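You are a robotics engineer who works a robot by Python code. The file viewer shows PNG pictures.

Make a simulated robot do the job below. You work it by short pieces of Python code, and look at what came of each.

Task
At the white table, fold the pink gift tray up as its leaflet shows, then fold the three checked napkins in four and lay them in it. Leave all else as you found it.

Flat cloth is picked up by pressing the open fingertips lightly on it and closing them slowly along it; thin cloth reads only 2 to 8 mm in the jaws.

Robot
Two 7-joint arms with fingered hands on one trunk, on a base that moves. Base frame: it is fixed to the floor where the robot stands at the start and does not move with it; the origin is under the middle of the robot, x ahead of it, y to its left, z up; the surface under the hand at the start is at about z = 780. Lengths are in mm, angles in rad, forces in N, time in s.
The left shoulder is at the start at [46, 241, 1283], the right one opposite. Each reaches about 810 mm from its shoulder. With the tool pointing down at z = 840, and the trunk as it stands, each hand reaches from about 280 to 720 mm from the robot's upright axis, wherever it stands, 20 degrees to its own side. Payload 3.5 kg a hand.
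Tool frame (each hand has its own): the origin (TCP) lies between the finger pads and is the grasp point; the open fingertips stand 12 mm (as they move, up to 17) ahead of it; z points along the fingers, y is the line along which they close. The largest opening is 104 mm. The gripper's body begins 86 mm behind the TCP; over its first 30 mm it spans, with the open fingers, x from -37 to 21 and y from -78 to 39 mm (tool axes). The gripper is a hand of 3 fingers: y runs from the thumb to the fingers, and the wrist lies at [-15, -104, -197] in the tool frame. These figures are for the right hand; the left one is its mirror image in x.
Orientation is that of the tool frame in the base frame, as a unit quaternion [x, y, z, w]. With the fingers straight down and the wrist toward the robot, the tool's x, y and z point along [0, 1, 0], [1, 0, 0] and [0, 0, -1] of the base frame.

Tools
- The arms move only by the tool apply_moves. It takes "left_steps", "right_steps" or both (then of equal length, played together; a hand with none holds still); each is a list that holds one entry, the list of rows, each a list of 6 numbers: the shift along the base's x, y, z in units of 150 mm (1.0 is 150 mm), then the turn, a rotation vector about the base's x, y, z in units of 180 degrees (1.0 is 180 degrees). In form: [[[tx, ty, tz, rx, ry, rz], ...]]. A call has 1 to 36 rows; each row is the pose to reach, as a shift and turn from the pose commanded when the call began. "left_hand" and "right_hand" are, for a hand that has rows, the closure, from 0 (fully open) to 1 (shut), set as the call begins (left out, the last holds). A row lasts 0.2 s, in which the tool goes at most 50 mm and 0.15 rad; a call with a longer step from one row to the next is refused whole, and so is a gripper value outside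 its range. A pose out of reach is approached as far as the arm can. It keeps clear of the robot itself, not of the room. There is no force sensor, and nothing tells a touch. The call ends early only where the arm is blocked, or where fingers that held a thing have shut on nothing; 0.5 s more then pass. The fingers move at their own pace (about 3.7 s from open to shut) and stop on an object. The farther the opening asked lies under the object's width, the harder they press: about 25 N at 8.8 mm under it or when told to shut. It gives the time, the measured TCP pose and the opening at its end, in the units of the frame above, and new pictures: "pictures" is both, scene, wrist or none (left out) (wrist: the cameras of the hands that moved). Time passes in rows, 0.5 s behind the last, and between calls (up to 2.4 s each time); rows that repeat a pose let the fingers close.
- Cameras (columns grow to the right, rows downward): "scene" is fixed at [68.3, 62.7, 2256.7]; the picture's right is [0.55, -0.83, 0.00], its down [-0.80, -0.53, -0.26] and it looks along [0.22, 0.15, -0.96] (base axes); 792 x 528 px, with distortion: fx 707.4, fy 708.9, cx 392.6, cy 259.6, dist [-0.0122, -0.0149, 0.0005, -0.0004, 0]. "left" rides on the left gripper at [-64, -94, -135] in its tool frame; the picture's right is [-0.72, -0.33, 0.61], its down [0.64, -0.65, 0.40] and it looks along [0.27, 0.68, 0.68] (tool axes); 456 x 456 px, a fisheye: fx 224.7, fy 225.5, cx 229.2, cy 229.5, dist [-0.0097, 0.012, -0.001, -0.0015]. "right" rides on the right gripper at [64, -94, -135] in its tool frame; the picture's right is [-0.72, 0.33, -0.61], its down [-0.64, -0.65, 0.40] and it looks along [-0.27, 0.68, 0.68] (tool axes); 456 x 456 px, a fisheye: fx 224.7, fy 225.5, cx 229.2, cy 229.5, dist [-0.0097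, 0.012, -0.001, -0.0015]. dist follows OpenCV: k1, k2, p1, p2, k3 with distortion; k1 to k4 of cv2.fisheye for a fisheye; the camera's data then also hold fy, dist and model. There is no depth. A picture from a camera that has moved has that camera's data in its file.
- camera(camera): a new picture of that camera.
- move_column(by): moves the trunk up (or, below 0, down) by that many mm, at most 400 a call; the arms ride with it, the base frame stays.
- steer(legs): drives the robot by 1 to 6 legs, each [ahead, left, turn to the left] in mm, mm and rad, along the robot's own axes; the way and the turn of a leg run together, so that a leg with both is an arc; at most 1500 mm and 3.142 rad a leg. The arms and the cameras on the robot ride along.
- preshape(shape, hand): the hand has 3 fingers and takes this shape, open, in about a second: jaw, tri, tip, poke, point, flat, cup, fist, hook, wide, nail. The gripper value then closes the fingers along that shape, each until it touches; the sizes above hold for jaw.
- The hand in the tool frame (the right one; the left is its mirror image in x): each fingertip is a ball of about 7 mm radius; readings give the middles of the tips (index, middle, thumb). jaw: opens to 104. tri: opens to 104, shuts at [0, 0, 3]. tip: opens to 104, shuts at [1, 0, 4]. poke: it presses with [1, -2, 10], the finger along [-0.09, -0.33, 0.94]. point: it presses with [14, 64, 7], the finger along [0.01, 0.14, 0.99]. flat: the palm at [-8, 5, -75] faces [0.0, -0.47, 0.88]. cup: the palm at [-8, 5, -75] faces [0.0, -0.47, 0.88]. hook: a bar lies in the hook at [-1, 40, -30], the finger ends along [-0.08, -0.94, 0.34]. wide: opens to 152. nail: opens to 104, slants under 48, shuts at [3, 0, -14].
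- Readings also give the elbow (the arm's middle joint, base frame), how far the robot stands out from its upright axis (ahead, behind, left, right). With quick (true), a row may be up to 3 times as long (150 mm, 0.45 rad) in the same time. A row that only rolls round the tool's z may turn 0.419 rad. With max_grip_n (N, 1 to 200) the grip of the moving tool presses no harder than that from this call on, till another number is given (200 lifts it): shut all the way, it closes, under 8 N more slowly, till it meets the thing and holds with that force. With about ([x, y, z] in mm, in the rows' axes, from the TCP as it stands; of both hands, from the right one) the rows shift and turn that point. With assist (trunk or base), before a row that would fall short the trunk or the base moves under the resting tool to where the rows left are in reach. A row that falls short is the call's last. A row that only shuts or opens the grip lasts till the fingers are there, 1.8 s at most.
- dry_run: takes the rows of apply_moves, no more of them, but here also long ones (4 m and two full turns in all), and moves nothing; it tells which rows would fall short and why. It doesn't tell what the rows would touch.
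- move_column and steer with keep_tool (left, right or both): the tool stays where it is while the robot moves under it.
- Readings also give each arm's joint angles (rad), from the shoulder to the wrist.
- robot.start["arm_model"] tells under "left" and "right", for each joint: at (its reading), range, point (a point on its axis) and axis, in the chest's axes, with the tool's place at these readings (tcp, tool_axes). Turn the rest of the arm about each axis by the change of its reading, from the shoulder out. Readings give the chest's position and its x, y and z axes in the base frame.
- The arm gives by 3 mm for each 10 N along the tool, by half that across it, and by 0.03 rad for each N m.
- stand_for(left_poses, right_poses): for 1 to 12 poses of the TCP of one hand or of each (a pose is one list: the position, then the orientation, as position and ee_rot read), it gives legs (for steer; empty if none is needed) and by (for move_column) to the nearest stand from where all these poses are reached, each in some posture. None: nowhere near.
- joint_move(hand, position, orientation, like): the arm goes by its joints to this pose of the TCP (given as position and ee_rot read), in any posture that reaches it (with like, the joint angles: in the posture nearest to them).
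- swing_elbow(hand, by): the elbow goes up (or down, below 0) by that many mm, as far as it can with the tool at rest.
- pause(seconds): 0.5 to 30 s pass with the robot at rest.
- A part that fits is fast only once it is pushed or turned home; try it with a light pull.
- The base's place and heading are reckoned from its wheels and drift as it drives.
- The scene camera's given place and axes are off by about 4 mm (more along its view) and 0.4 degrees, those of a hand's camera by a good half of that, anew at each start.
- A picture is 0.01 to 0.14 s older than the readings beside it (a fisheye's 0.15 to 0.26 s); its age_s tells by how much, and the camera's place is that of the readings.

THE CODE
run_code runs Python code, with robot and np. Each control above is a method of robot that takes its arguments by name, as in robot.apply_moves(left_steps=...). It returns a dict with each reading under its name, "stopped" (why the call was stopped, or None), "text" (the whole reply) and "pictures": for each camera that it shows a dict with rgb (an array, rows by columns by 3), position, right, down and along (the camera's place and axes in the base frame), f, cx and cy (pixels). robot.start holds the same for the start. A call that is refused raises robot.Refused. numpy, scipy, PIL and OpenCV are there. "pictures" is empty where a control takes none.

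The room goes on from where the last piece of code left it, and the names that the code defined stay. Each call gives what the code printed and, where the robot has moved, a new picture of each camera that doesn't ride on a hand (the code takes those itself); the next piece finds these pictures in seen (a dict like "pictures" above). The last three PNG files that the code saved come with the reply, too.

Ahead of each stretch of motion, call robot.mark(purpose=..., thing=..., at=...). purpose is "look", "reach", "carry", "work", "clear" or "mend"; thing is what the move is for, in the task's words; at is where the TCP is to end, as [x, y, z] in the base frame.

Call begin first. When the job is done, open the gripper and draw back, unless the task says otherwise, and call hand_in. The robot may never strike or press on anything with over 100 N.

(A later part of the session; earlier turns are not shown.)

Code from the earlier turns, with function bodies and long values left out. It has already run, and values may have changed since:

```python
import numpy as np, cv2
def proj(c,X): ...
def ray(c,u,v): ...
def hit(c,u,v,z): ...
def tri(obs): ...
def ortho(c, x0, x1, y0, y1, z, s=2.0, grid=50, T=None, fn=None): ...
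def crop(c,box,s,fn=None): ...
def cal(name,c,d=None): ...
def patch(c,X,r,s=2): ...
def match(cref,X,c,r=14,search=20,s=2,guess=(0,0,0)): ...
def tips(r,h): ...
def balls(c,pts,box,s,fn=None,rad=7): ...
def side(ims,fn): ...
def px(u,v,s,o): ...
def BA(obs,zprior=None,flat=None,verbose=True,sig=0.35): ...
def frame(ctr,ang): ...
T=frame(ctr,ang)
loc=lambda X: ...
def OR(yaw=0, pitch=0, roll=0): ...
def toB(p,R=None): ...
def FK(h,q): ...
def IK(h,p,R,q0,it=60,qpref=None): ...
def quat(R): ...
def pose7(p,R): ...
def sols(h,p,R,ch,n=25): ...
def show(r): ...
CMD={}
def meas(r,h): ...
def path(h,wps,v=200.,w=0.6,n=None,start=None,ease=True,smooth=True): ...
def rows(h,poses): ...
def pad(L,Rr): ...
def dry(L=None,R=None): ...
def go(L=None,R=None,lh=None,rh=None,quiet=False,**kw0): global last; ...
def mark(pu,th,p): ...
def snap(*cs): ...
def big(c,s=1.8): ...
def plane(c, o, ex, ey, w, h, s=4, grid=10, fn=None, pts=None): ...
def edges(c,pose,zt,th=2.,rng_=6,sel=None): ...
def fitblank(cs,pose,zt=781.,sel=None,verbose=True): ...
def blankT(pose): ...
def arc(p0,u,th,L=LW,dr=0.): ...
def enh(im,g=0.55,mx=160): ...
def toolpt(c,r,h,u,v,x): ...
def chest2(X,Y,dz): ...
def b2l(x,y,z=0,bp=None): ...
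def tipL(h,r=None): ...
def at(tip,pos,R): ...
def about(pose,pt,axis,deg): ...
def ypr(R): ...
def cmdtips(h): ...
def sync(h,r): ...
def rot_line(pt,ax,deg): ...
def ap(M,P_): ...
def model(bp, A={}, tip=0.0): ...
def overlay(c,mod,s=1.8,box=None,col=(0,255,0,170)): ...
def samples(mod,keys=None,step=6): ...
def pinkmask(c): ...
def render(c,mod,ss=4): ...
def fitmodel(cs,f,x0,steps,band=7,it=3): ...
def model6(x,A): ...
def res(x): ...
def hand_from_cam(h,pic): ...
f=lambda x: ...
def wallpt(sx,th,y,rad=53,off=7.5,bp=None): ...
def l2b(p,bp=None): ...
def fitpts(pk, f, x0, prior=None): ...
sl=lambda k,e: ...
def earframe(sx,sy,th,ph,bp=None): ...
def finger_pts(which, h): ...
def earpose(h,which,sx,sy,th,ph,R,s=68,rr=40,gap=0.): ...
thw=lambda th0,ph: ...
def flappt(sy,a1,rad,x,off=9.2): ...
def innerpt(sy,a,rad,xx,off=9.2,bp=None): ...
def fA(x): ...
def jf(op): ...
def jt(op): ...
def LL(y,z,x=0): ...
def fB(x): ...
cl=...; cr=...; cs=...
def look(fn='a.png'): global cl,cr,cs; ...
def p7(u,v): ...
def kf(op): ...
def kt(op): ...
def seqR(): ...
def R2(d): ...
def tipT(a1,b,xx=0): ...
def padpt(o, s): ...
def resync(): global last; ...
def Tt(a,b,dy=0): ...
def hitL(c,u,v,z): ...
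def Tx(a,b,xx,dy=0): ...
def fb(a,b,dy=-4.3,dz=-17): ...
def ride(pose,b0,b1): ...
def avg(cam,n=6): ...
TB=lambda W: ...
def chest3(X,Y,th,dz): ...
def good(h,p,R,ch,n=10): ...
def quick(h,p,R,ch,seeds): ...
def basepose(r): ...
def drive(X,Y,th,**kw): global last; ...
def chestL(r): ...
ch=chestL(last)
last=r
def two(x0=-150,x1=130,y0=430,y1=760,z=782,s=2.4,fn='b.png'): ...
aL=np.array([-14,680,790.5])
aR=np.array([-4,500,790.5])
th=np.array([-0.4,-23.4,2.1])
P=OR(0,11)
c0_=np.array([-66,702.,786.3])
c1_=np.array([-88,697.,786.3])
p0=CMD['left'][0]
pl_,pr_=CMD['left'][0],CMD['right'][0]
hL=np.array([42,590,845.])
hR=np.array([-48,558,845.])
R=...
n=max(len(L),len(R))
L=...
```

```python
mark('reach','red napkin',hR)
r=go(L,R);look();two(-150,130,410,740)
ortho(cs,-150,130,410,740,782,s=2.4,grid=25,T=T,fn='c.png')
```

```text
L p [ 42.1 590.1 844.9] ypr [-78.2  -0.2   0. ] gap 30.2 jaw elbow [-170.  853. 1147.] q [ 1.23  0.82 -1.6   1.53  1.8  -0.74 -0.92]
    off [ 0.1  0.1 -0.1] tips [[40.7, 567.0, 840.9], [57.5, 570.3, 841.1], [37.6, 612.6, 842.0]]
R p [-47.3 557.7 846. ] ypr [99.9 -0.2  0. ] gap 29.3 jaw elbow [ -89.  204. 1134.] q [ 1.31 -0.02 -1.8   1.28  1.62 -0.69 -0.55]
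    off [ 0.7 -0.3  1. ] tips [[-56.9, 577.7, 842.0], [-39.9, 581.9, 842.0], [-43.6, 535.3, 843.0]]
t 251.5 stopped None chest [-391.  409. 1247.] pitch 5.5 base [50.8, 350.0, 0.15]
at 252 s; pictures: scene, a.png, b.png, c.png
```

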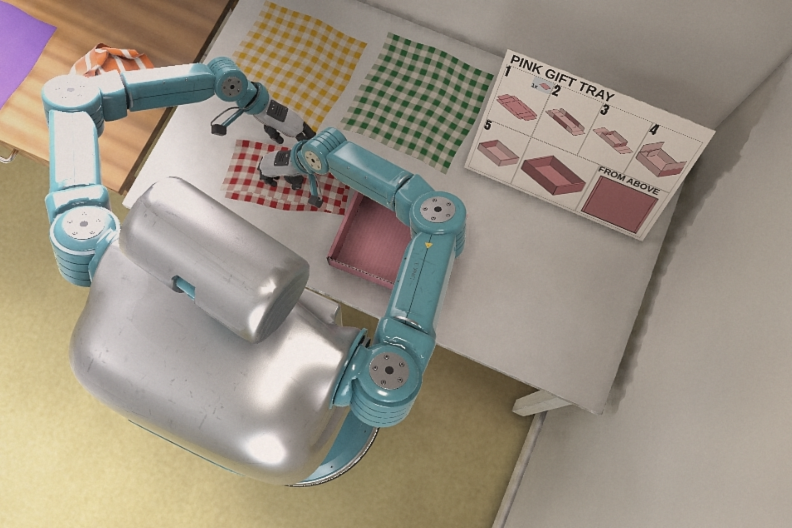

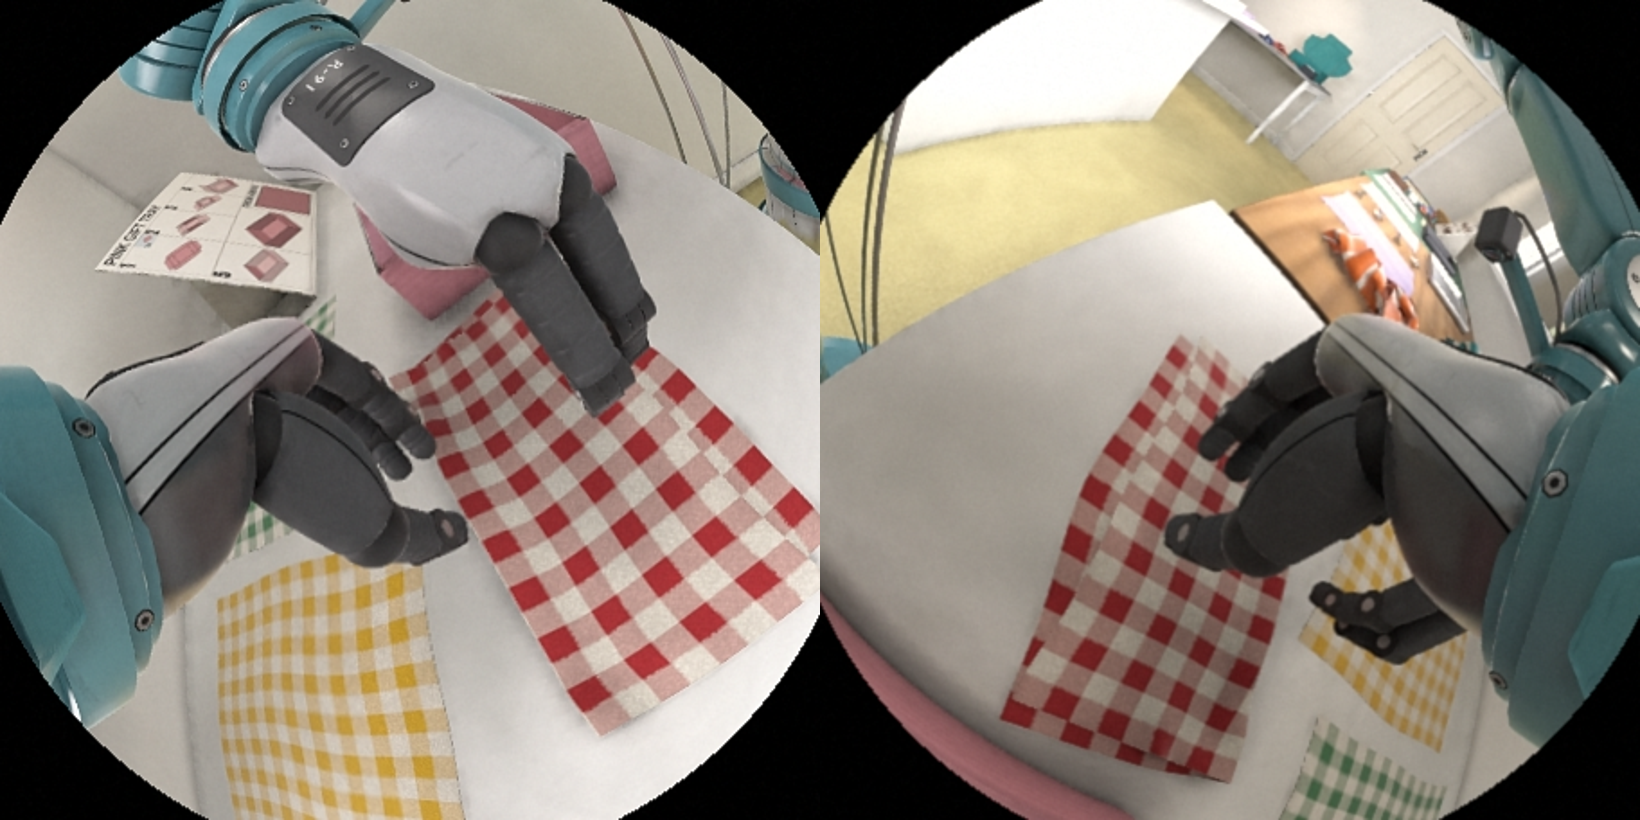

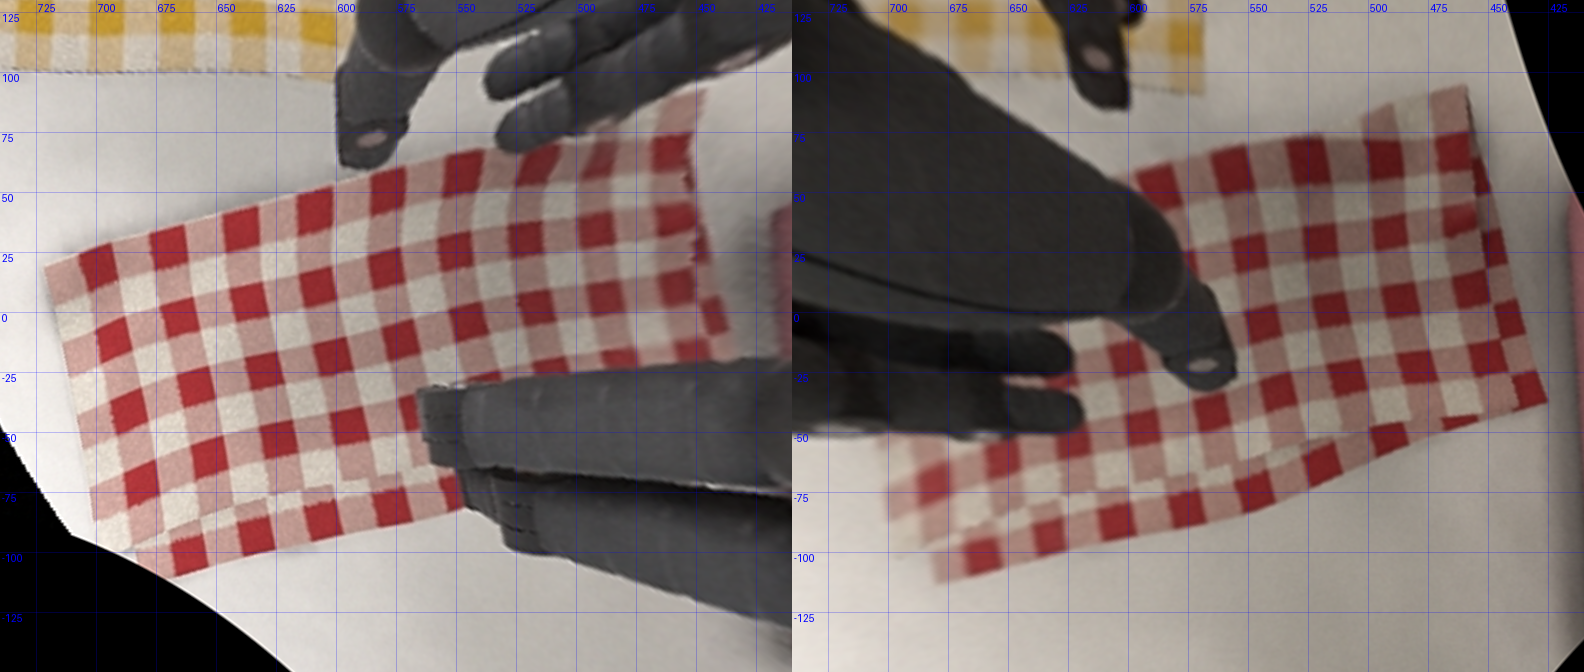

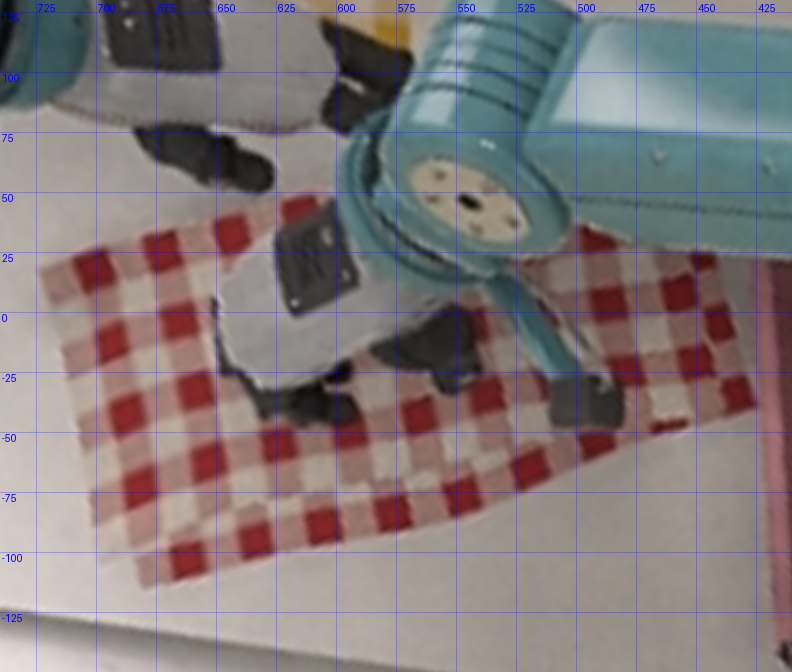

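```python
def pinch(aL,yL,aR,yR,thing,op=60,p1=3.0,purpose='reach'):
    def down(h,a,y):
        return path(h,[(a+[0,0,13],OR(y,1))],n=4)+[(a+[0,0,5],OR(y,1)),(a,OR(y,1))]
    L=down('left',aL,yL) if aL is not None else None;R=down('right',aR,yR) if aR is not None else None
    if not dry(L,R): return
    a=aR if aR is not None else aL
    mark(purpose,thing,a)
    r=go(L,R,lh=1-op/104,rh=1-op/104);print(r['left_fingertips'],r['right_fingertips'])
    ps=np.r_[np.linspace(1,p1,9),p1,p1]
    mark('work',thing,a)
    r=go([(aL,OR(yL,p)) for p in ps] if L else None,[(aR,OR(yR,p)) for p in ps] if R else None,lh=1,rh=1);print(r['left_fingertips'],r['right_fingertips'])
    return r
aL=np.array([30,581,788.5]);aR=np.array([-51.5,566,788.5])
r=pinch(aL,-78,aR,102,'red napkin');look()
```

```text
DRY: every row is in reach
L p [ 30.4 580.4 792.2] ypr [-78.1   0.6   0.4] gap 58.9 jaw elbow [-174.  838. 1119.] q [ 1.1   0.76 -1.6   1.44  1.8  -0.64 -1.01]
    off [ 0.4 -0.6  3.7] tips [[31.9, 543.2, 788.6], [48.6, 546.8, 789.1], [21.1, 618.4, 788.6]]
R p [-51.  565.5 792.4] ypr [ 1.018e+02  7.000e-01 -1.000e-01] gap 60.8 jaw elbow [-121.  223. 1080.] q [ 1.08 -0.08 -1.64  1.07  1.52 -0.75 -0.78]
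    off [ 0.5 -0.5  3.9] tips [[-64.3, 600.0, 789.4], [-47.1, 603.9, 789.3], [-43.3, 527.9, 788.8]]
t 253.2 stopped None chest [-392.  409. 1248.] pitch 5.5 base [50.8, 350.0, 0.15]
[[-6.2, 36.7, 4.0], [10.9, 36.6, 3.6], [-1.3, -39.1, 3.2]] [[6.0, 36.4, 3.4], [-11.6, 36.7, 3.6], [0.2, -38.5, 3.1]]
L p [ 30.  579.7 792. ] ypr [-78.1   2.6   0.2] gap 1.0 jaw elbow [-178.  841. 1114.] q [ 1.08  0.77 -1.56  1.43  1.85 -0.64 -1.07]
    off [-0.  -1.3  3.5] tips [[23.2, 580.4, 789.9], [39.2, 584.6, 790.4], [24.6, 594.7, 789.1]]
R p [-49.7 566.  792.8] ypr [101.8   3.   -0.3] gap 0.0 jaw elbow [-123.  217. 1075.] q [ 1.06 -0.06 -1.62  1.07  1.55 -0.74 -0.84]
    off [ 1.8 -0.   4.3] tips [[-55.1, 561.8, 791.0], [-38.3, 565.8, 790.0], [-45.2, 549.8, 790.3]]
t 258.1 stopped None chest [-392.  408. 1248.] pitch 5.5 base [50.8, 350.0, 0.15]
[[-6.5, -2.2, 2.0], [10.0, -3.0, 1.5], [-2.2, -15.9, 2.2]] [[6.1, -3.1, 1.6], [-11.1, -2.6, 2.7], [-1.1, -16.9, 1.6]]
at 258 s; pictures: scene, a.png
```

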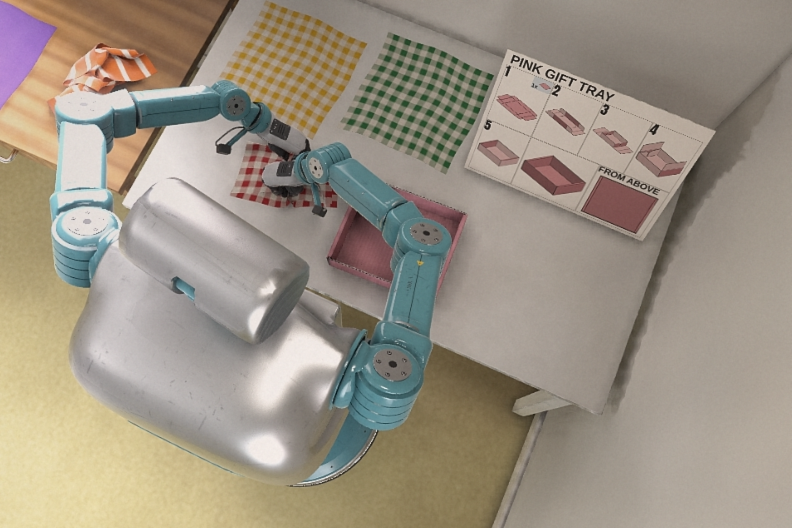

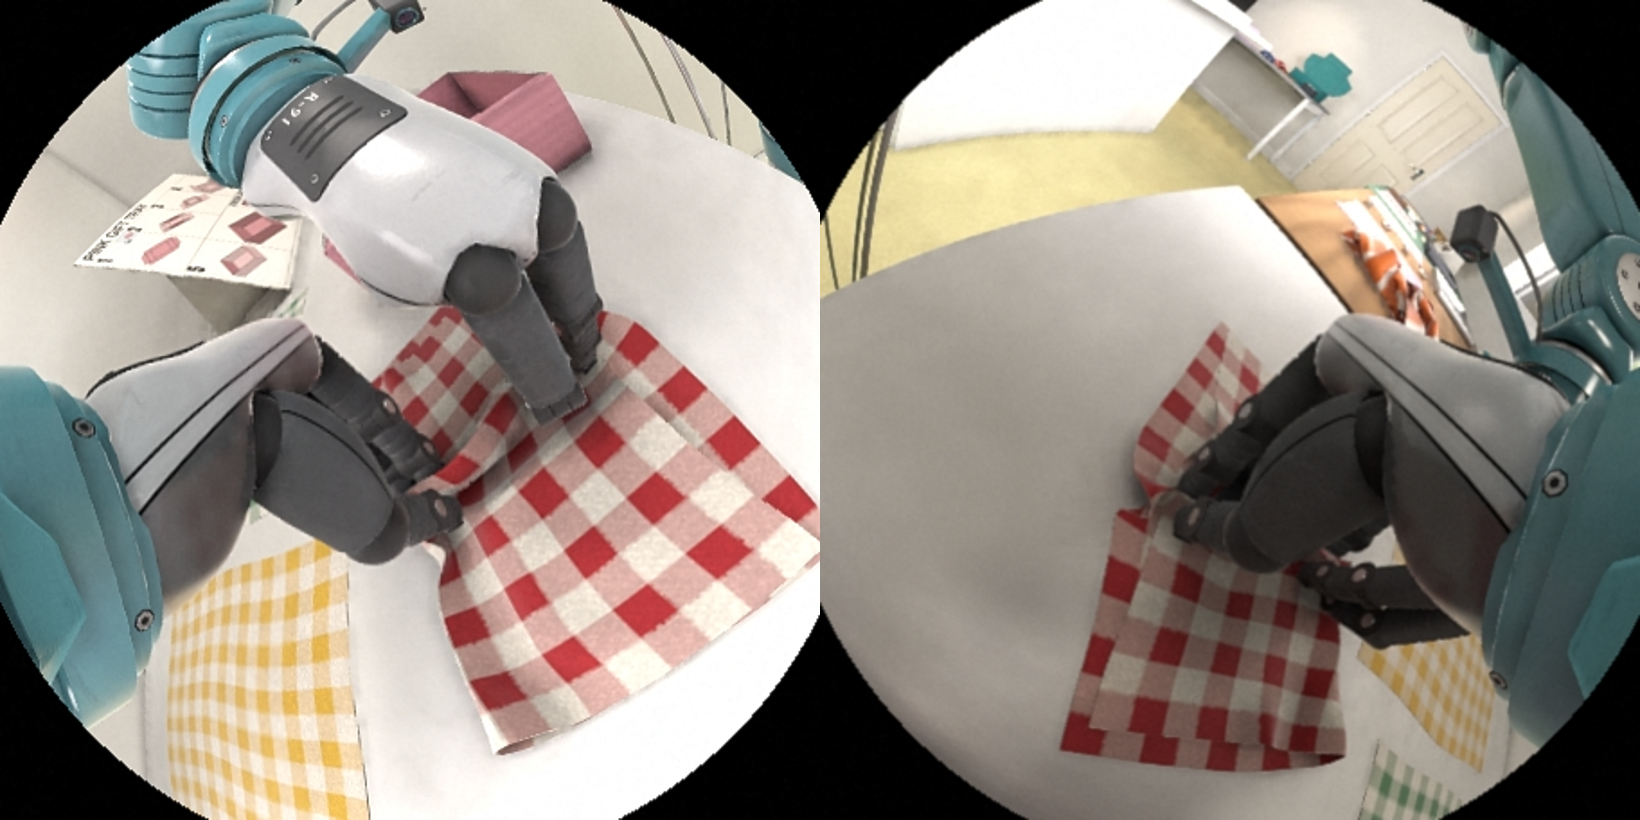

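```python
def pp(r,h):
    t=np.array(r[h+'_fingertips']);return (t[:2].mean(0)+t[2])/2
gL,gR=pp(last,'left'),pp(last,'right');print(gL,gR)
def duo(c,ang,sep,pitch=0):
    u=np.array([np.cos(np.radians(ang)),np.sin(np.radians(ang)),0]);c=np.array(c,float)
    return at(gL,c+u*sep/2,OR(ang-90,pitch)),at(gR,c-u*sep/2,OR(ang+90,-pitch))
def duopath(ws,**kw):
    W=[duo(*w) for w in ws]
    L=path('left',[w[0] for w in W],**kw);kw.pop('n',None);R=path('right',[w[1] for w in W],n=len(L),**kw)
    if len(R)!=len(L): L=path('left',[w[0] for w in W],n=len(R),**kw)
    return L,R
L,R=duopath([((-10,573,805),11.5,83),((-12,573,860),10,83)],v=90)
dry(L,R);mark('work','red napkin',R[-1][0])
r=go(L,R);look()
```

```text
[-0.225 -9.25   1.975] [-1.8   -9.875  1.875]
DRY: every row is in reach
L p [ 30.7 571.3 862.5] ypr [-80.1  -0.2   0.3] gap 0.8 jaw elbow [-167.  853. 1157.] q [ 1.27  0.82 -1.62  1.62  1.75 -0.74 -0.83]
    off [0.  0.1 0.5] tips [[24.2, 570.5, 860.4], [40.1, 576.0, 861.1], [25.8, 586.6, 860.3]]
R p [-55.  574.2 863.1] ypr [99.9 -0.2  0.1] gap 0.0 jaw elbow [-100.  211. 1114.] q [ 1.22 -0.04 -1.62  1.29  1.44 -0.83 -0.5 ]
    off [ 1.3 -1.   1.2] tips [[-60.5, 570.1, 861.5], [-43.2, 574.4, 860.0], [-51.0, 557.7, 861.6]]
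t 259.8 stopped None chest [-391.  409. 1249.] pitch 5.5 base [50.8, 350.0, 0.15]
at 260 s; pictures: scene, a.png
```

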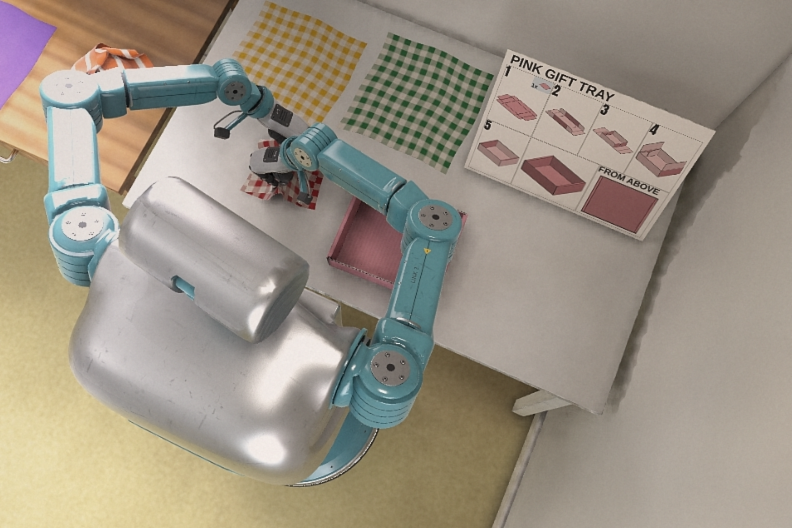

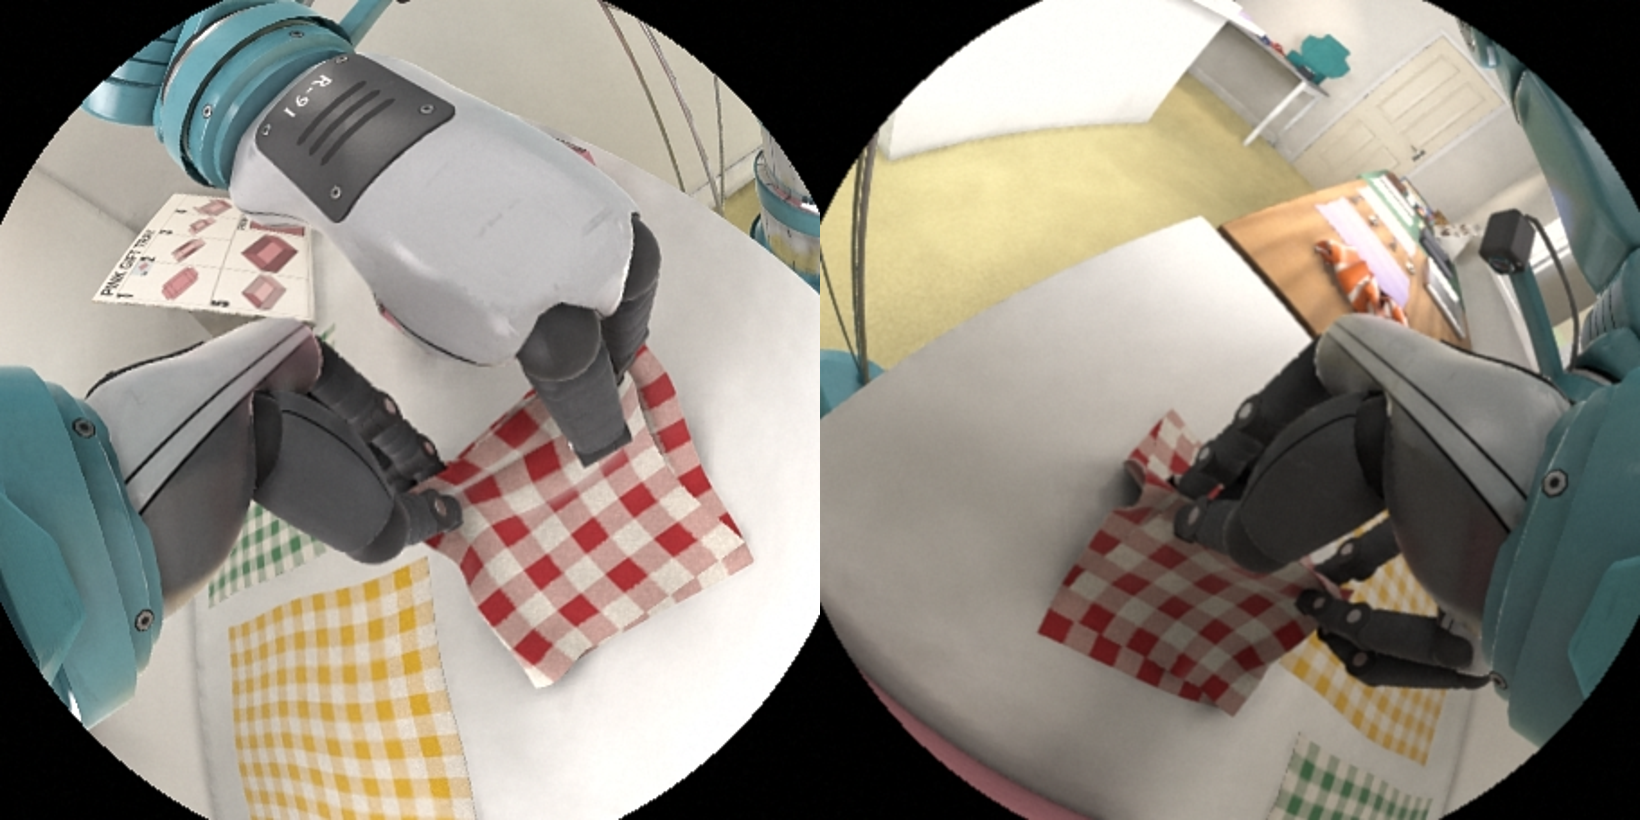

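```python
L,R=duopath([((-18,568,935),8,84),((-32,515,995),6,84),((-44,440,1002),4.5,84),((-48,378,992),3.8,84)],v=150)
if dry(L,R):
    mark('carry','red napkin',R[-1][0])
    r=go(L,R);look()
```

```text
DRY: every row is in reach
L p [ -6.  371.6 993.7] ypr [-86.2  -0.1   0.1] gap 0.8 jaw elbow [ -85.  741. 1217.] q [ 1.57  0.39 -1.63  1.75  1.58 -0.85 -0.2 ]
    off [-0.7  0.1 -0.3] tips [[-12.6, 371.6, 991.6], [3.8, 375.3, 992.2], [-9.2, 387.4, 991.5]]
R p [-91.3 384.5 994.5] ypr [93.8 -0.2  0. ] gap 0.0 jaw elbow [-119.    7. 1186.] q [ 1.42  0.67 -1.5   2.16  1.47 -0.98 -0.18]
    off [ 1.  -0.4  0.6] tips [[-97.2, 381.0, 992.9], [-79.5, 383.5, 991.4], [-89.1, 367.7, 993.0]]
t 262.5 stopped None chest [-391.  409. 1248.] pitch 5.5 base [50.8, 350.0, 0.15]
at 264 s; pictures: scene, a.png
```

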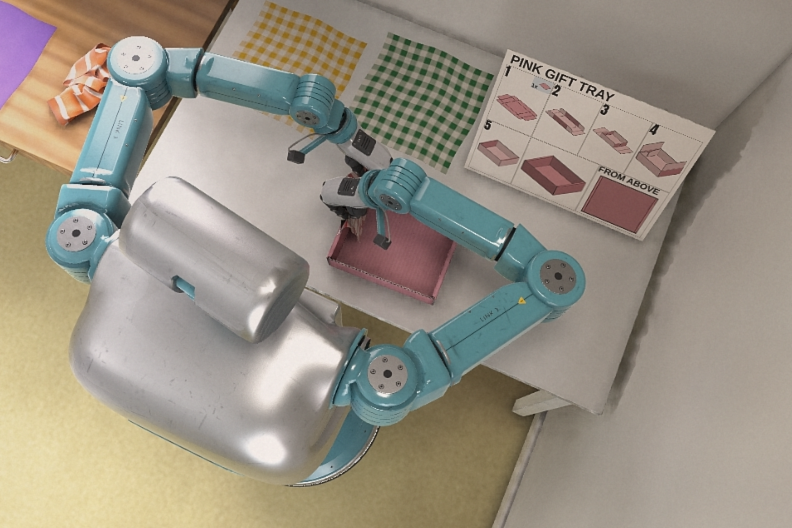

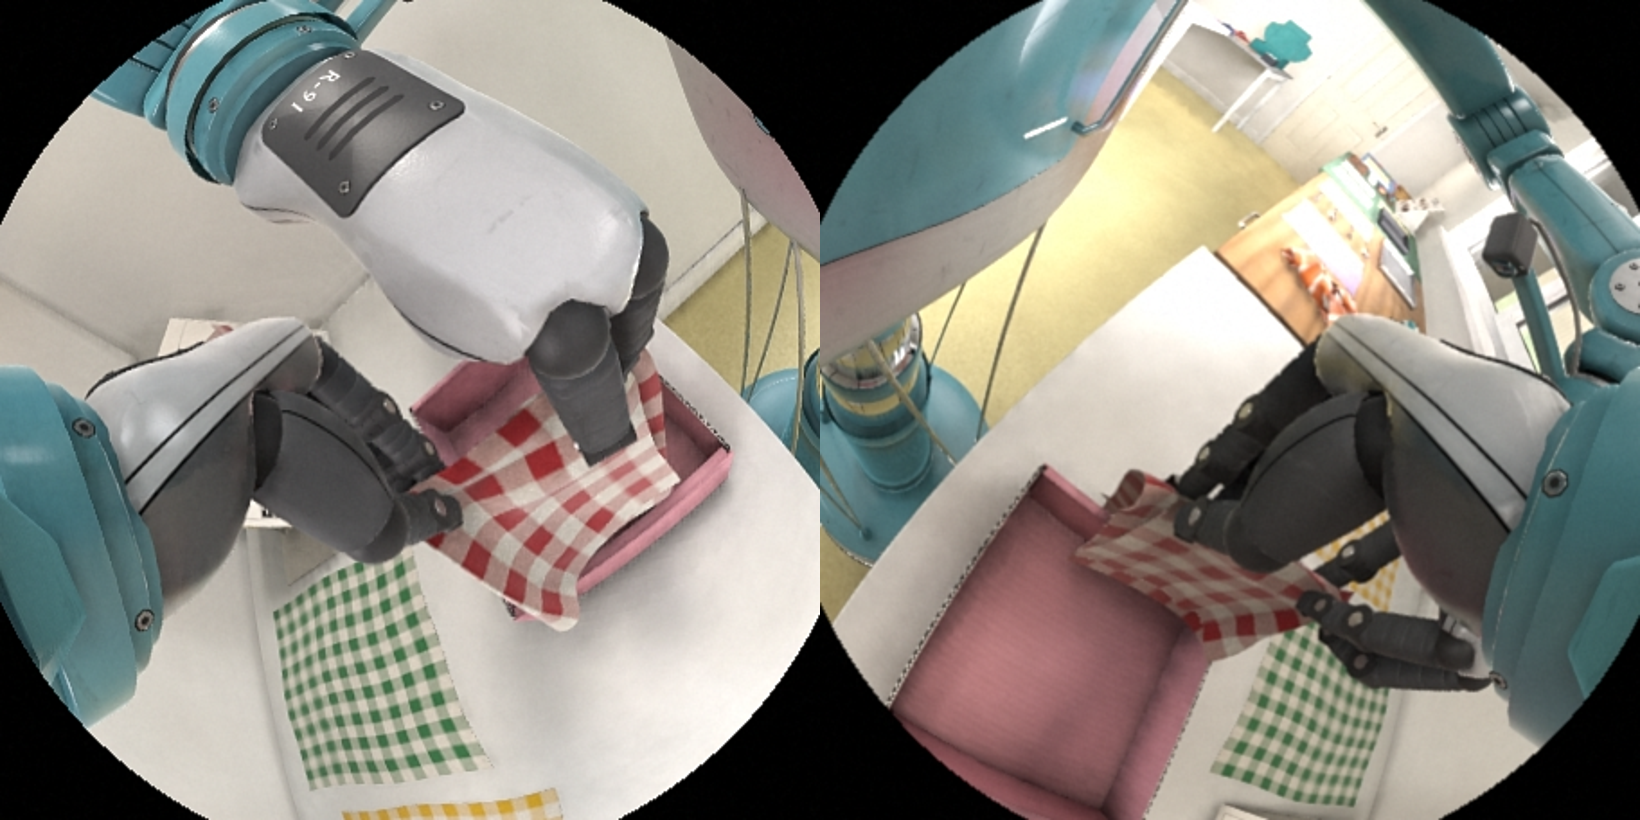

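```python
for z in (860,875,890):
    print(z,'L',[hitL(cl,u/1.8,v/1.8,z).round(0)[:2].tolist() for u,v in [(568,630),(680,480),(590,560)]],'R',[hitL(cr,(u-820)/1.8,v/1.8,z).round(0)[:2].tolist() for u,v in [(1076,555),(1208,660),(1150,600)]])
side([crop(cl,(220,170,420,370),4),crop(cr,(110,220,310,420),4)],'a.png')
crop(cs,(300,150,440,290),5,'b.png')
```

```text
860 L [[5.0, 443.0], [-108.0, 398.0], [-30.0, 408.0]] R [[-96.0, 362.0], [34.0, 353.0], [-33.0, 368.0]]
875 L [[0.0, 444.0], [-106.0, 402.0], [-32.0, 411.0]] R [[-98.0, 358.0], [24.0, 349.0], [-39.0, 364.0]]
890 L [[-4.0, 445.0], [-104.0, 405.0], [-35.0, 414.0]] R [[-101.0, 354.0], [14.0, 346.0], [-45.0, 359.0]]
at 264 s; pictures: a.png, b.png
```

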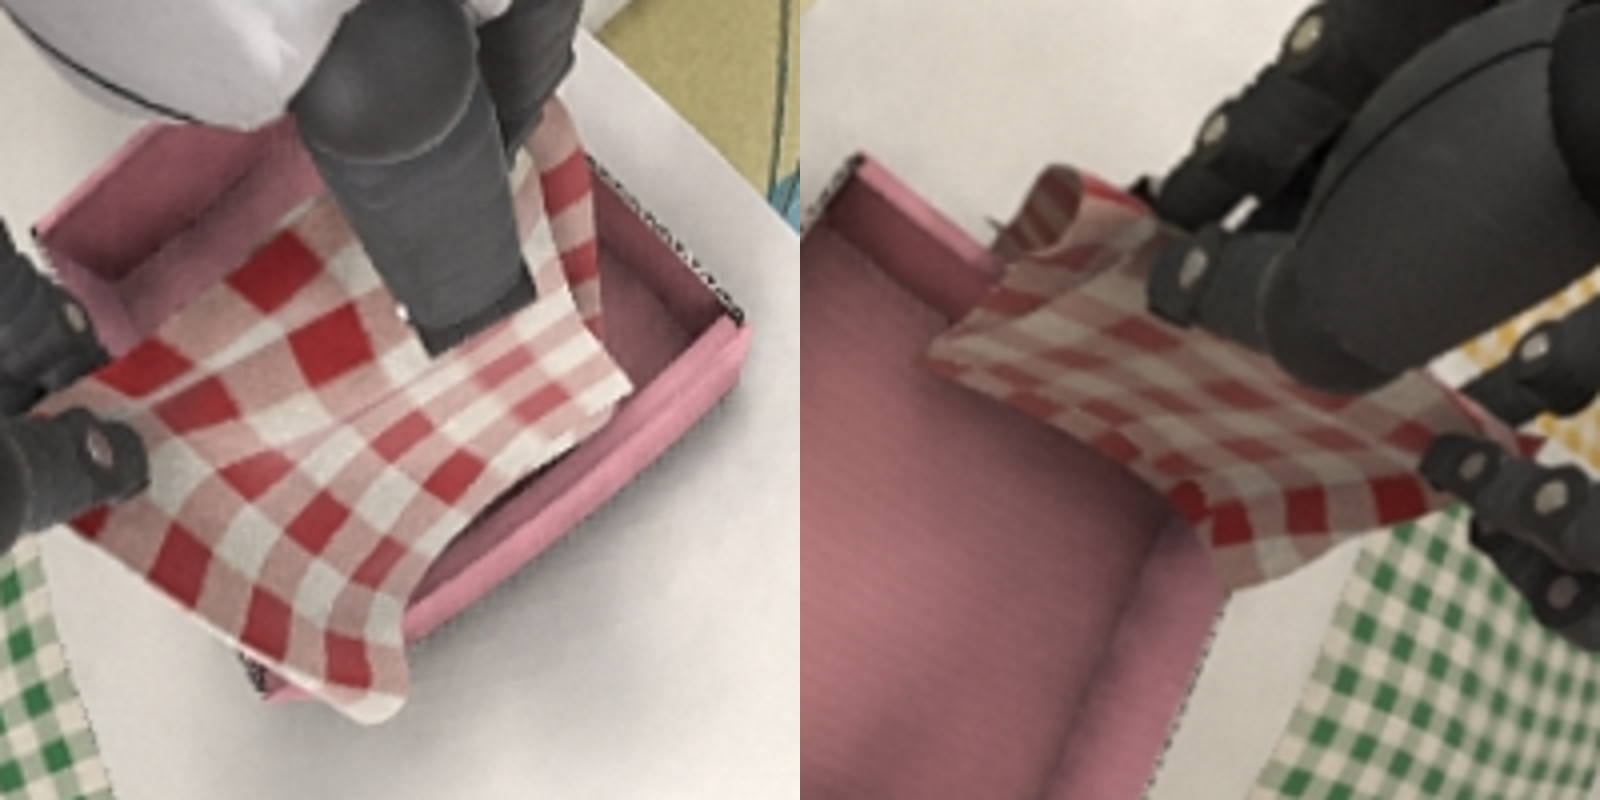

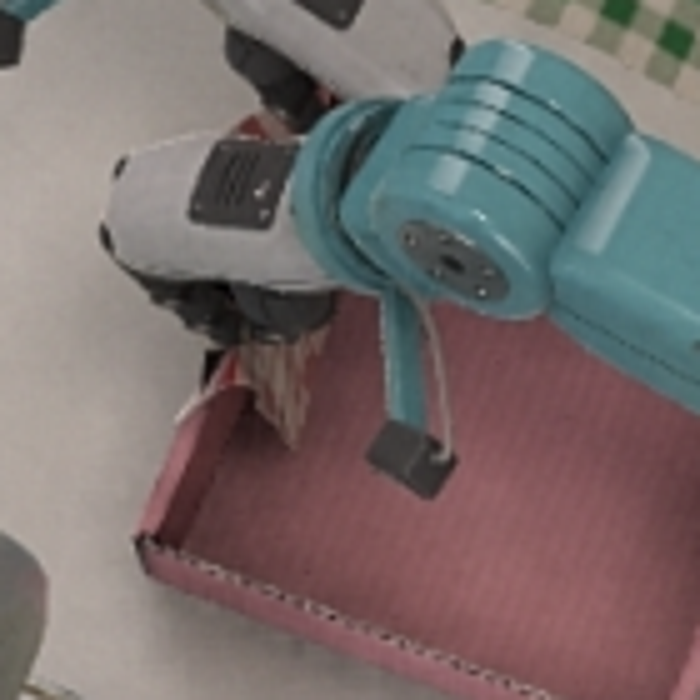

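```python
L,R=duopath([((-49,384,940),3.8,84),((-49,383,896),3.8,84),((-47,352,876),3.8,84),((-44,298,834),3.8,84),((-41,254,803),3.8,84),((-40.5,246,799),3.8,84)],v=100)
if dry(L,R):
    mark('carry','red napkin',R[-1][0])
    r=go(L,R);look();two(-170,80,160,430,785,2.9)
```

```text
DRY: every row is in reach
L p [  1.9 239.8 801.4] ypr [-86.2  -0.1   0.1] gap 0.8 jaw elbow [-125.  572. 1090.] q [ 1.11 -0.17 -1.61  0.89  1.43 -0.7  -0.57]
    off [-0.4  0.2  0.4] tips [[-4.8, 239.7, 799.3], [11.6, 243.4, 799.9], [-1.4, 255.5, 799.2]]
R p [-83.6 252.  801.6] ypr [93.7 -0.2 -0.1] gap 0.0 jaw elbow [-202.  -55. 1129.] q [ 1.06  0.94 -1.67  1.86  1.58 -0.65 -0.93]
    off [ 1.3 -0.9  0.7] tips [[-89.5, 248.5, 800.0], [-71.8, 251.0, 798.5], [-81.4, 235.2, 800.1]]
t 267.3 stopped None chest [-391.  409. 1248.] pitch 5.5 base [50.8, 350.0, 0.15]
at 267 s; pictures: scene, a.png, b.png
```

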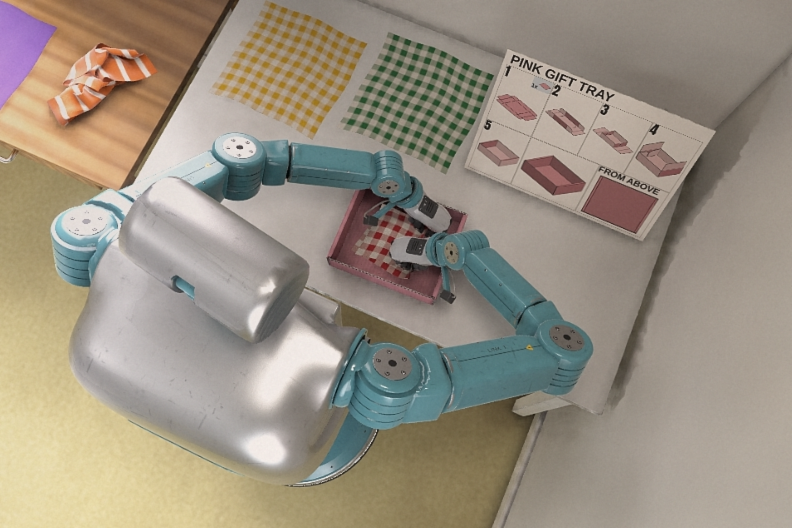

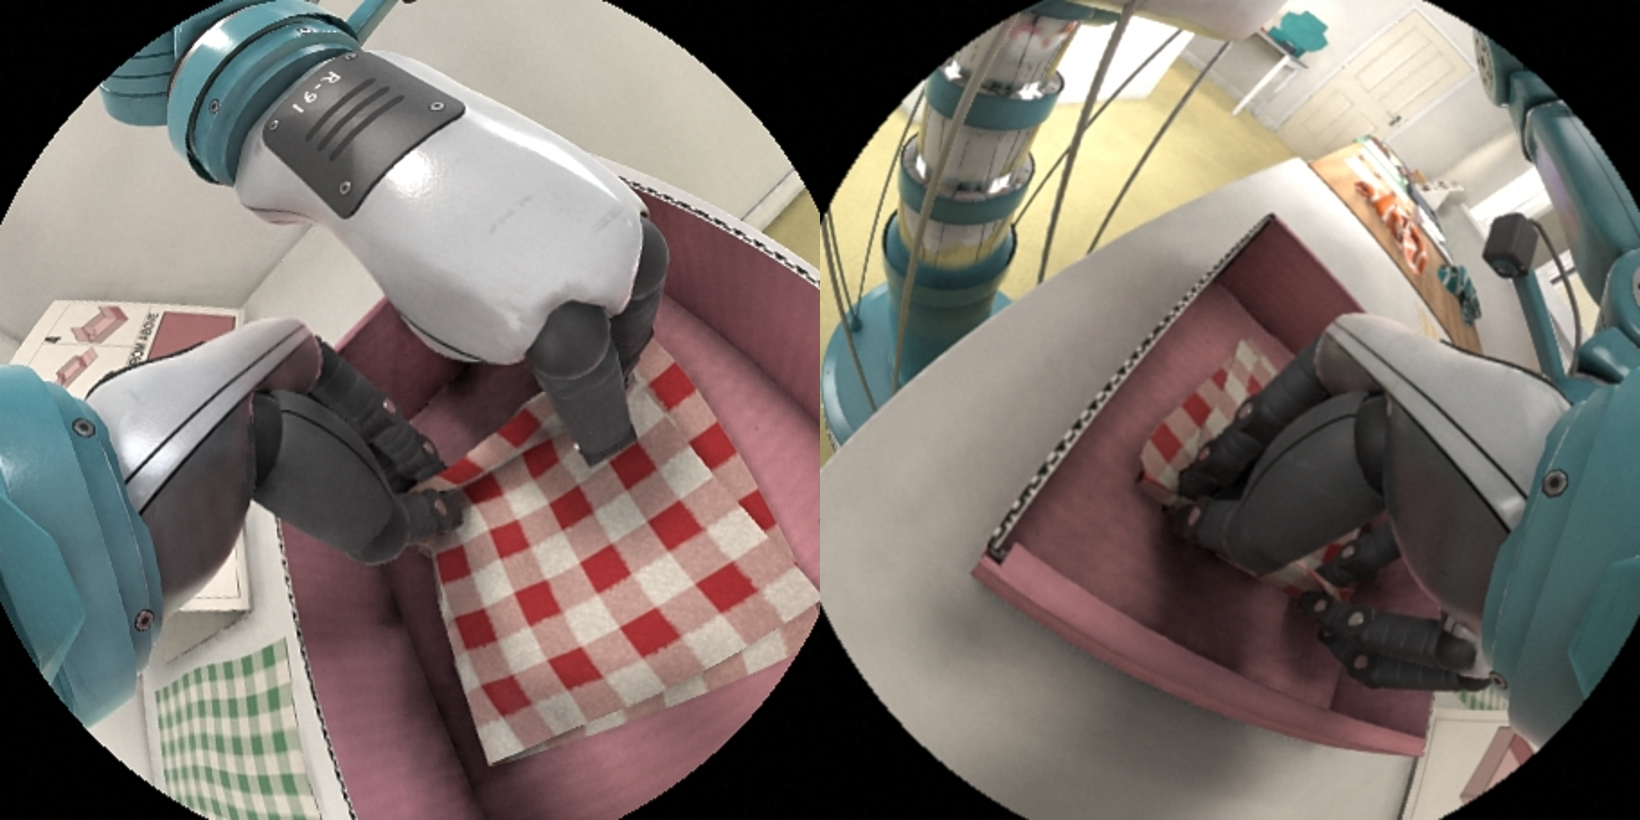

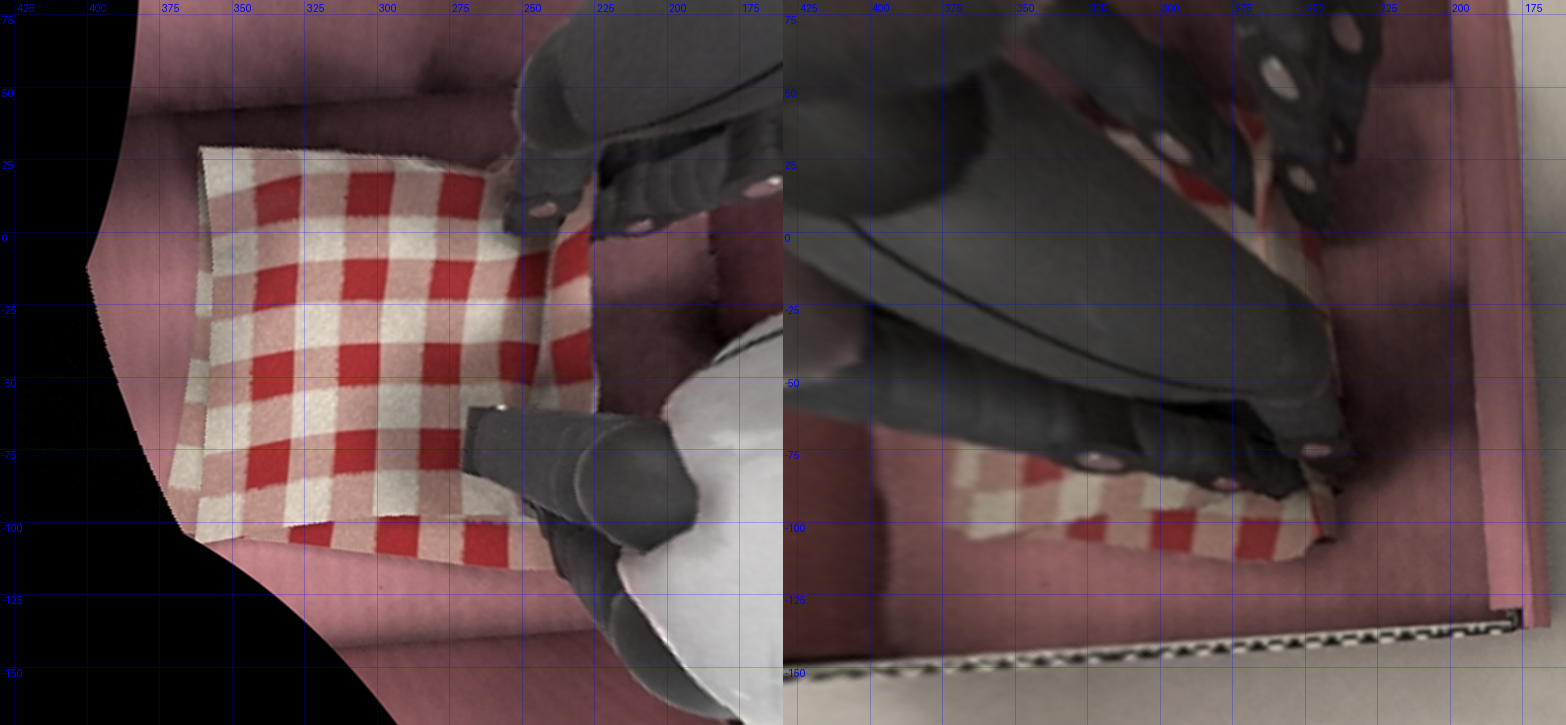

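```python
(pl_,RL_),(pr_,RR_)=CMD['left'],CMD['right']
L=[CMD['left']]*2+path('left',[(pl_+[0,-8,7],RL_),(pl_+[0,-8,35],RL_),(pl_+[6,8,80],RL_),(np.array([50,350,930.]),OR(-65))],v=150)
R=[CMD['right']]*2+path('right',[(pr_+[0,-9,7],RR_),(pr_+[0,-9,35],RR_),(pr_+[0,-9,80],RR_),(np.array([-55,220,935.]),OR(70))],n=len(L)-2)
if dry(L,R):
    mark('clear','red napkin',R[-1][0])
    r=go(L,R,lh=1-28/104,rh=1-28/104);look();two(-170,80,160,430,787,2.9)
```

```text
DRY: every row is in reach
L p [ 49.4 350.3 929.9] ypr [-65.2  -0.4  -0. ] gap 28.1 jaw elbow [ -90.  707. 1155.] q [ 1.35  0.28 -1.55  1.54  1.17 -0.87  0.17]
    off [-0.6  0.3 -0.1] tips [[51.5, 328.7, 925.6], [67.9, 336.0, 926.4], [39.4, 370.0, 927.4]]
R p [-53.9 219.7 936.3] ypr [69.9  0.1 -0.1] gap 27.9 jaw elbow [-241. -101. 1195.] q [ 1.28  1.2  -1.55  2.19  1.43 -0.75 -0.29]
    off [ 1.1 -0.3  1.3] tips [[-52.2, 241.6, 932.4], [-36.5, 235.4, 931.9], [-62.1, 198.9, 932.9]]
t 270.9 stopped None chest [-391.  409. 1248.] pitch 5.5 base [50.8, 350.0, 0.15]
at 271 s; pictures: scene, a.png, b.png
```

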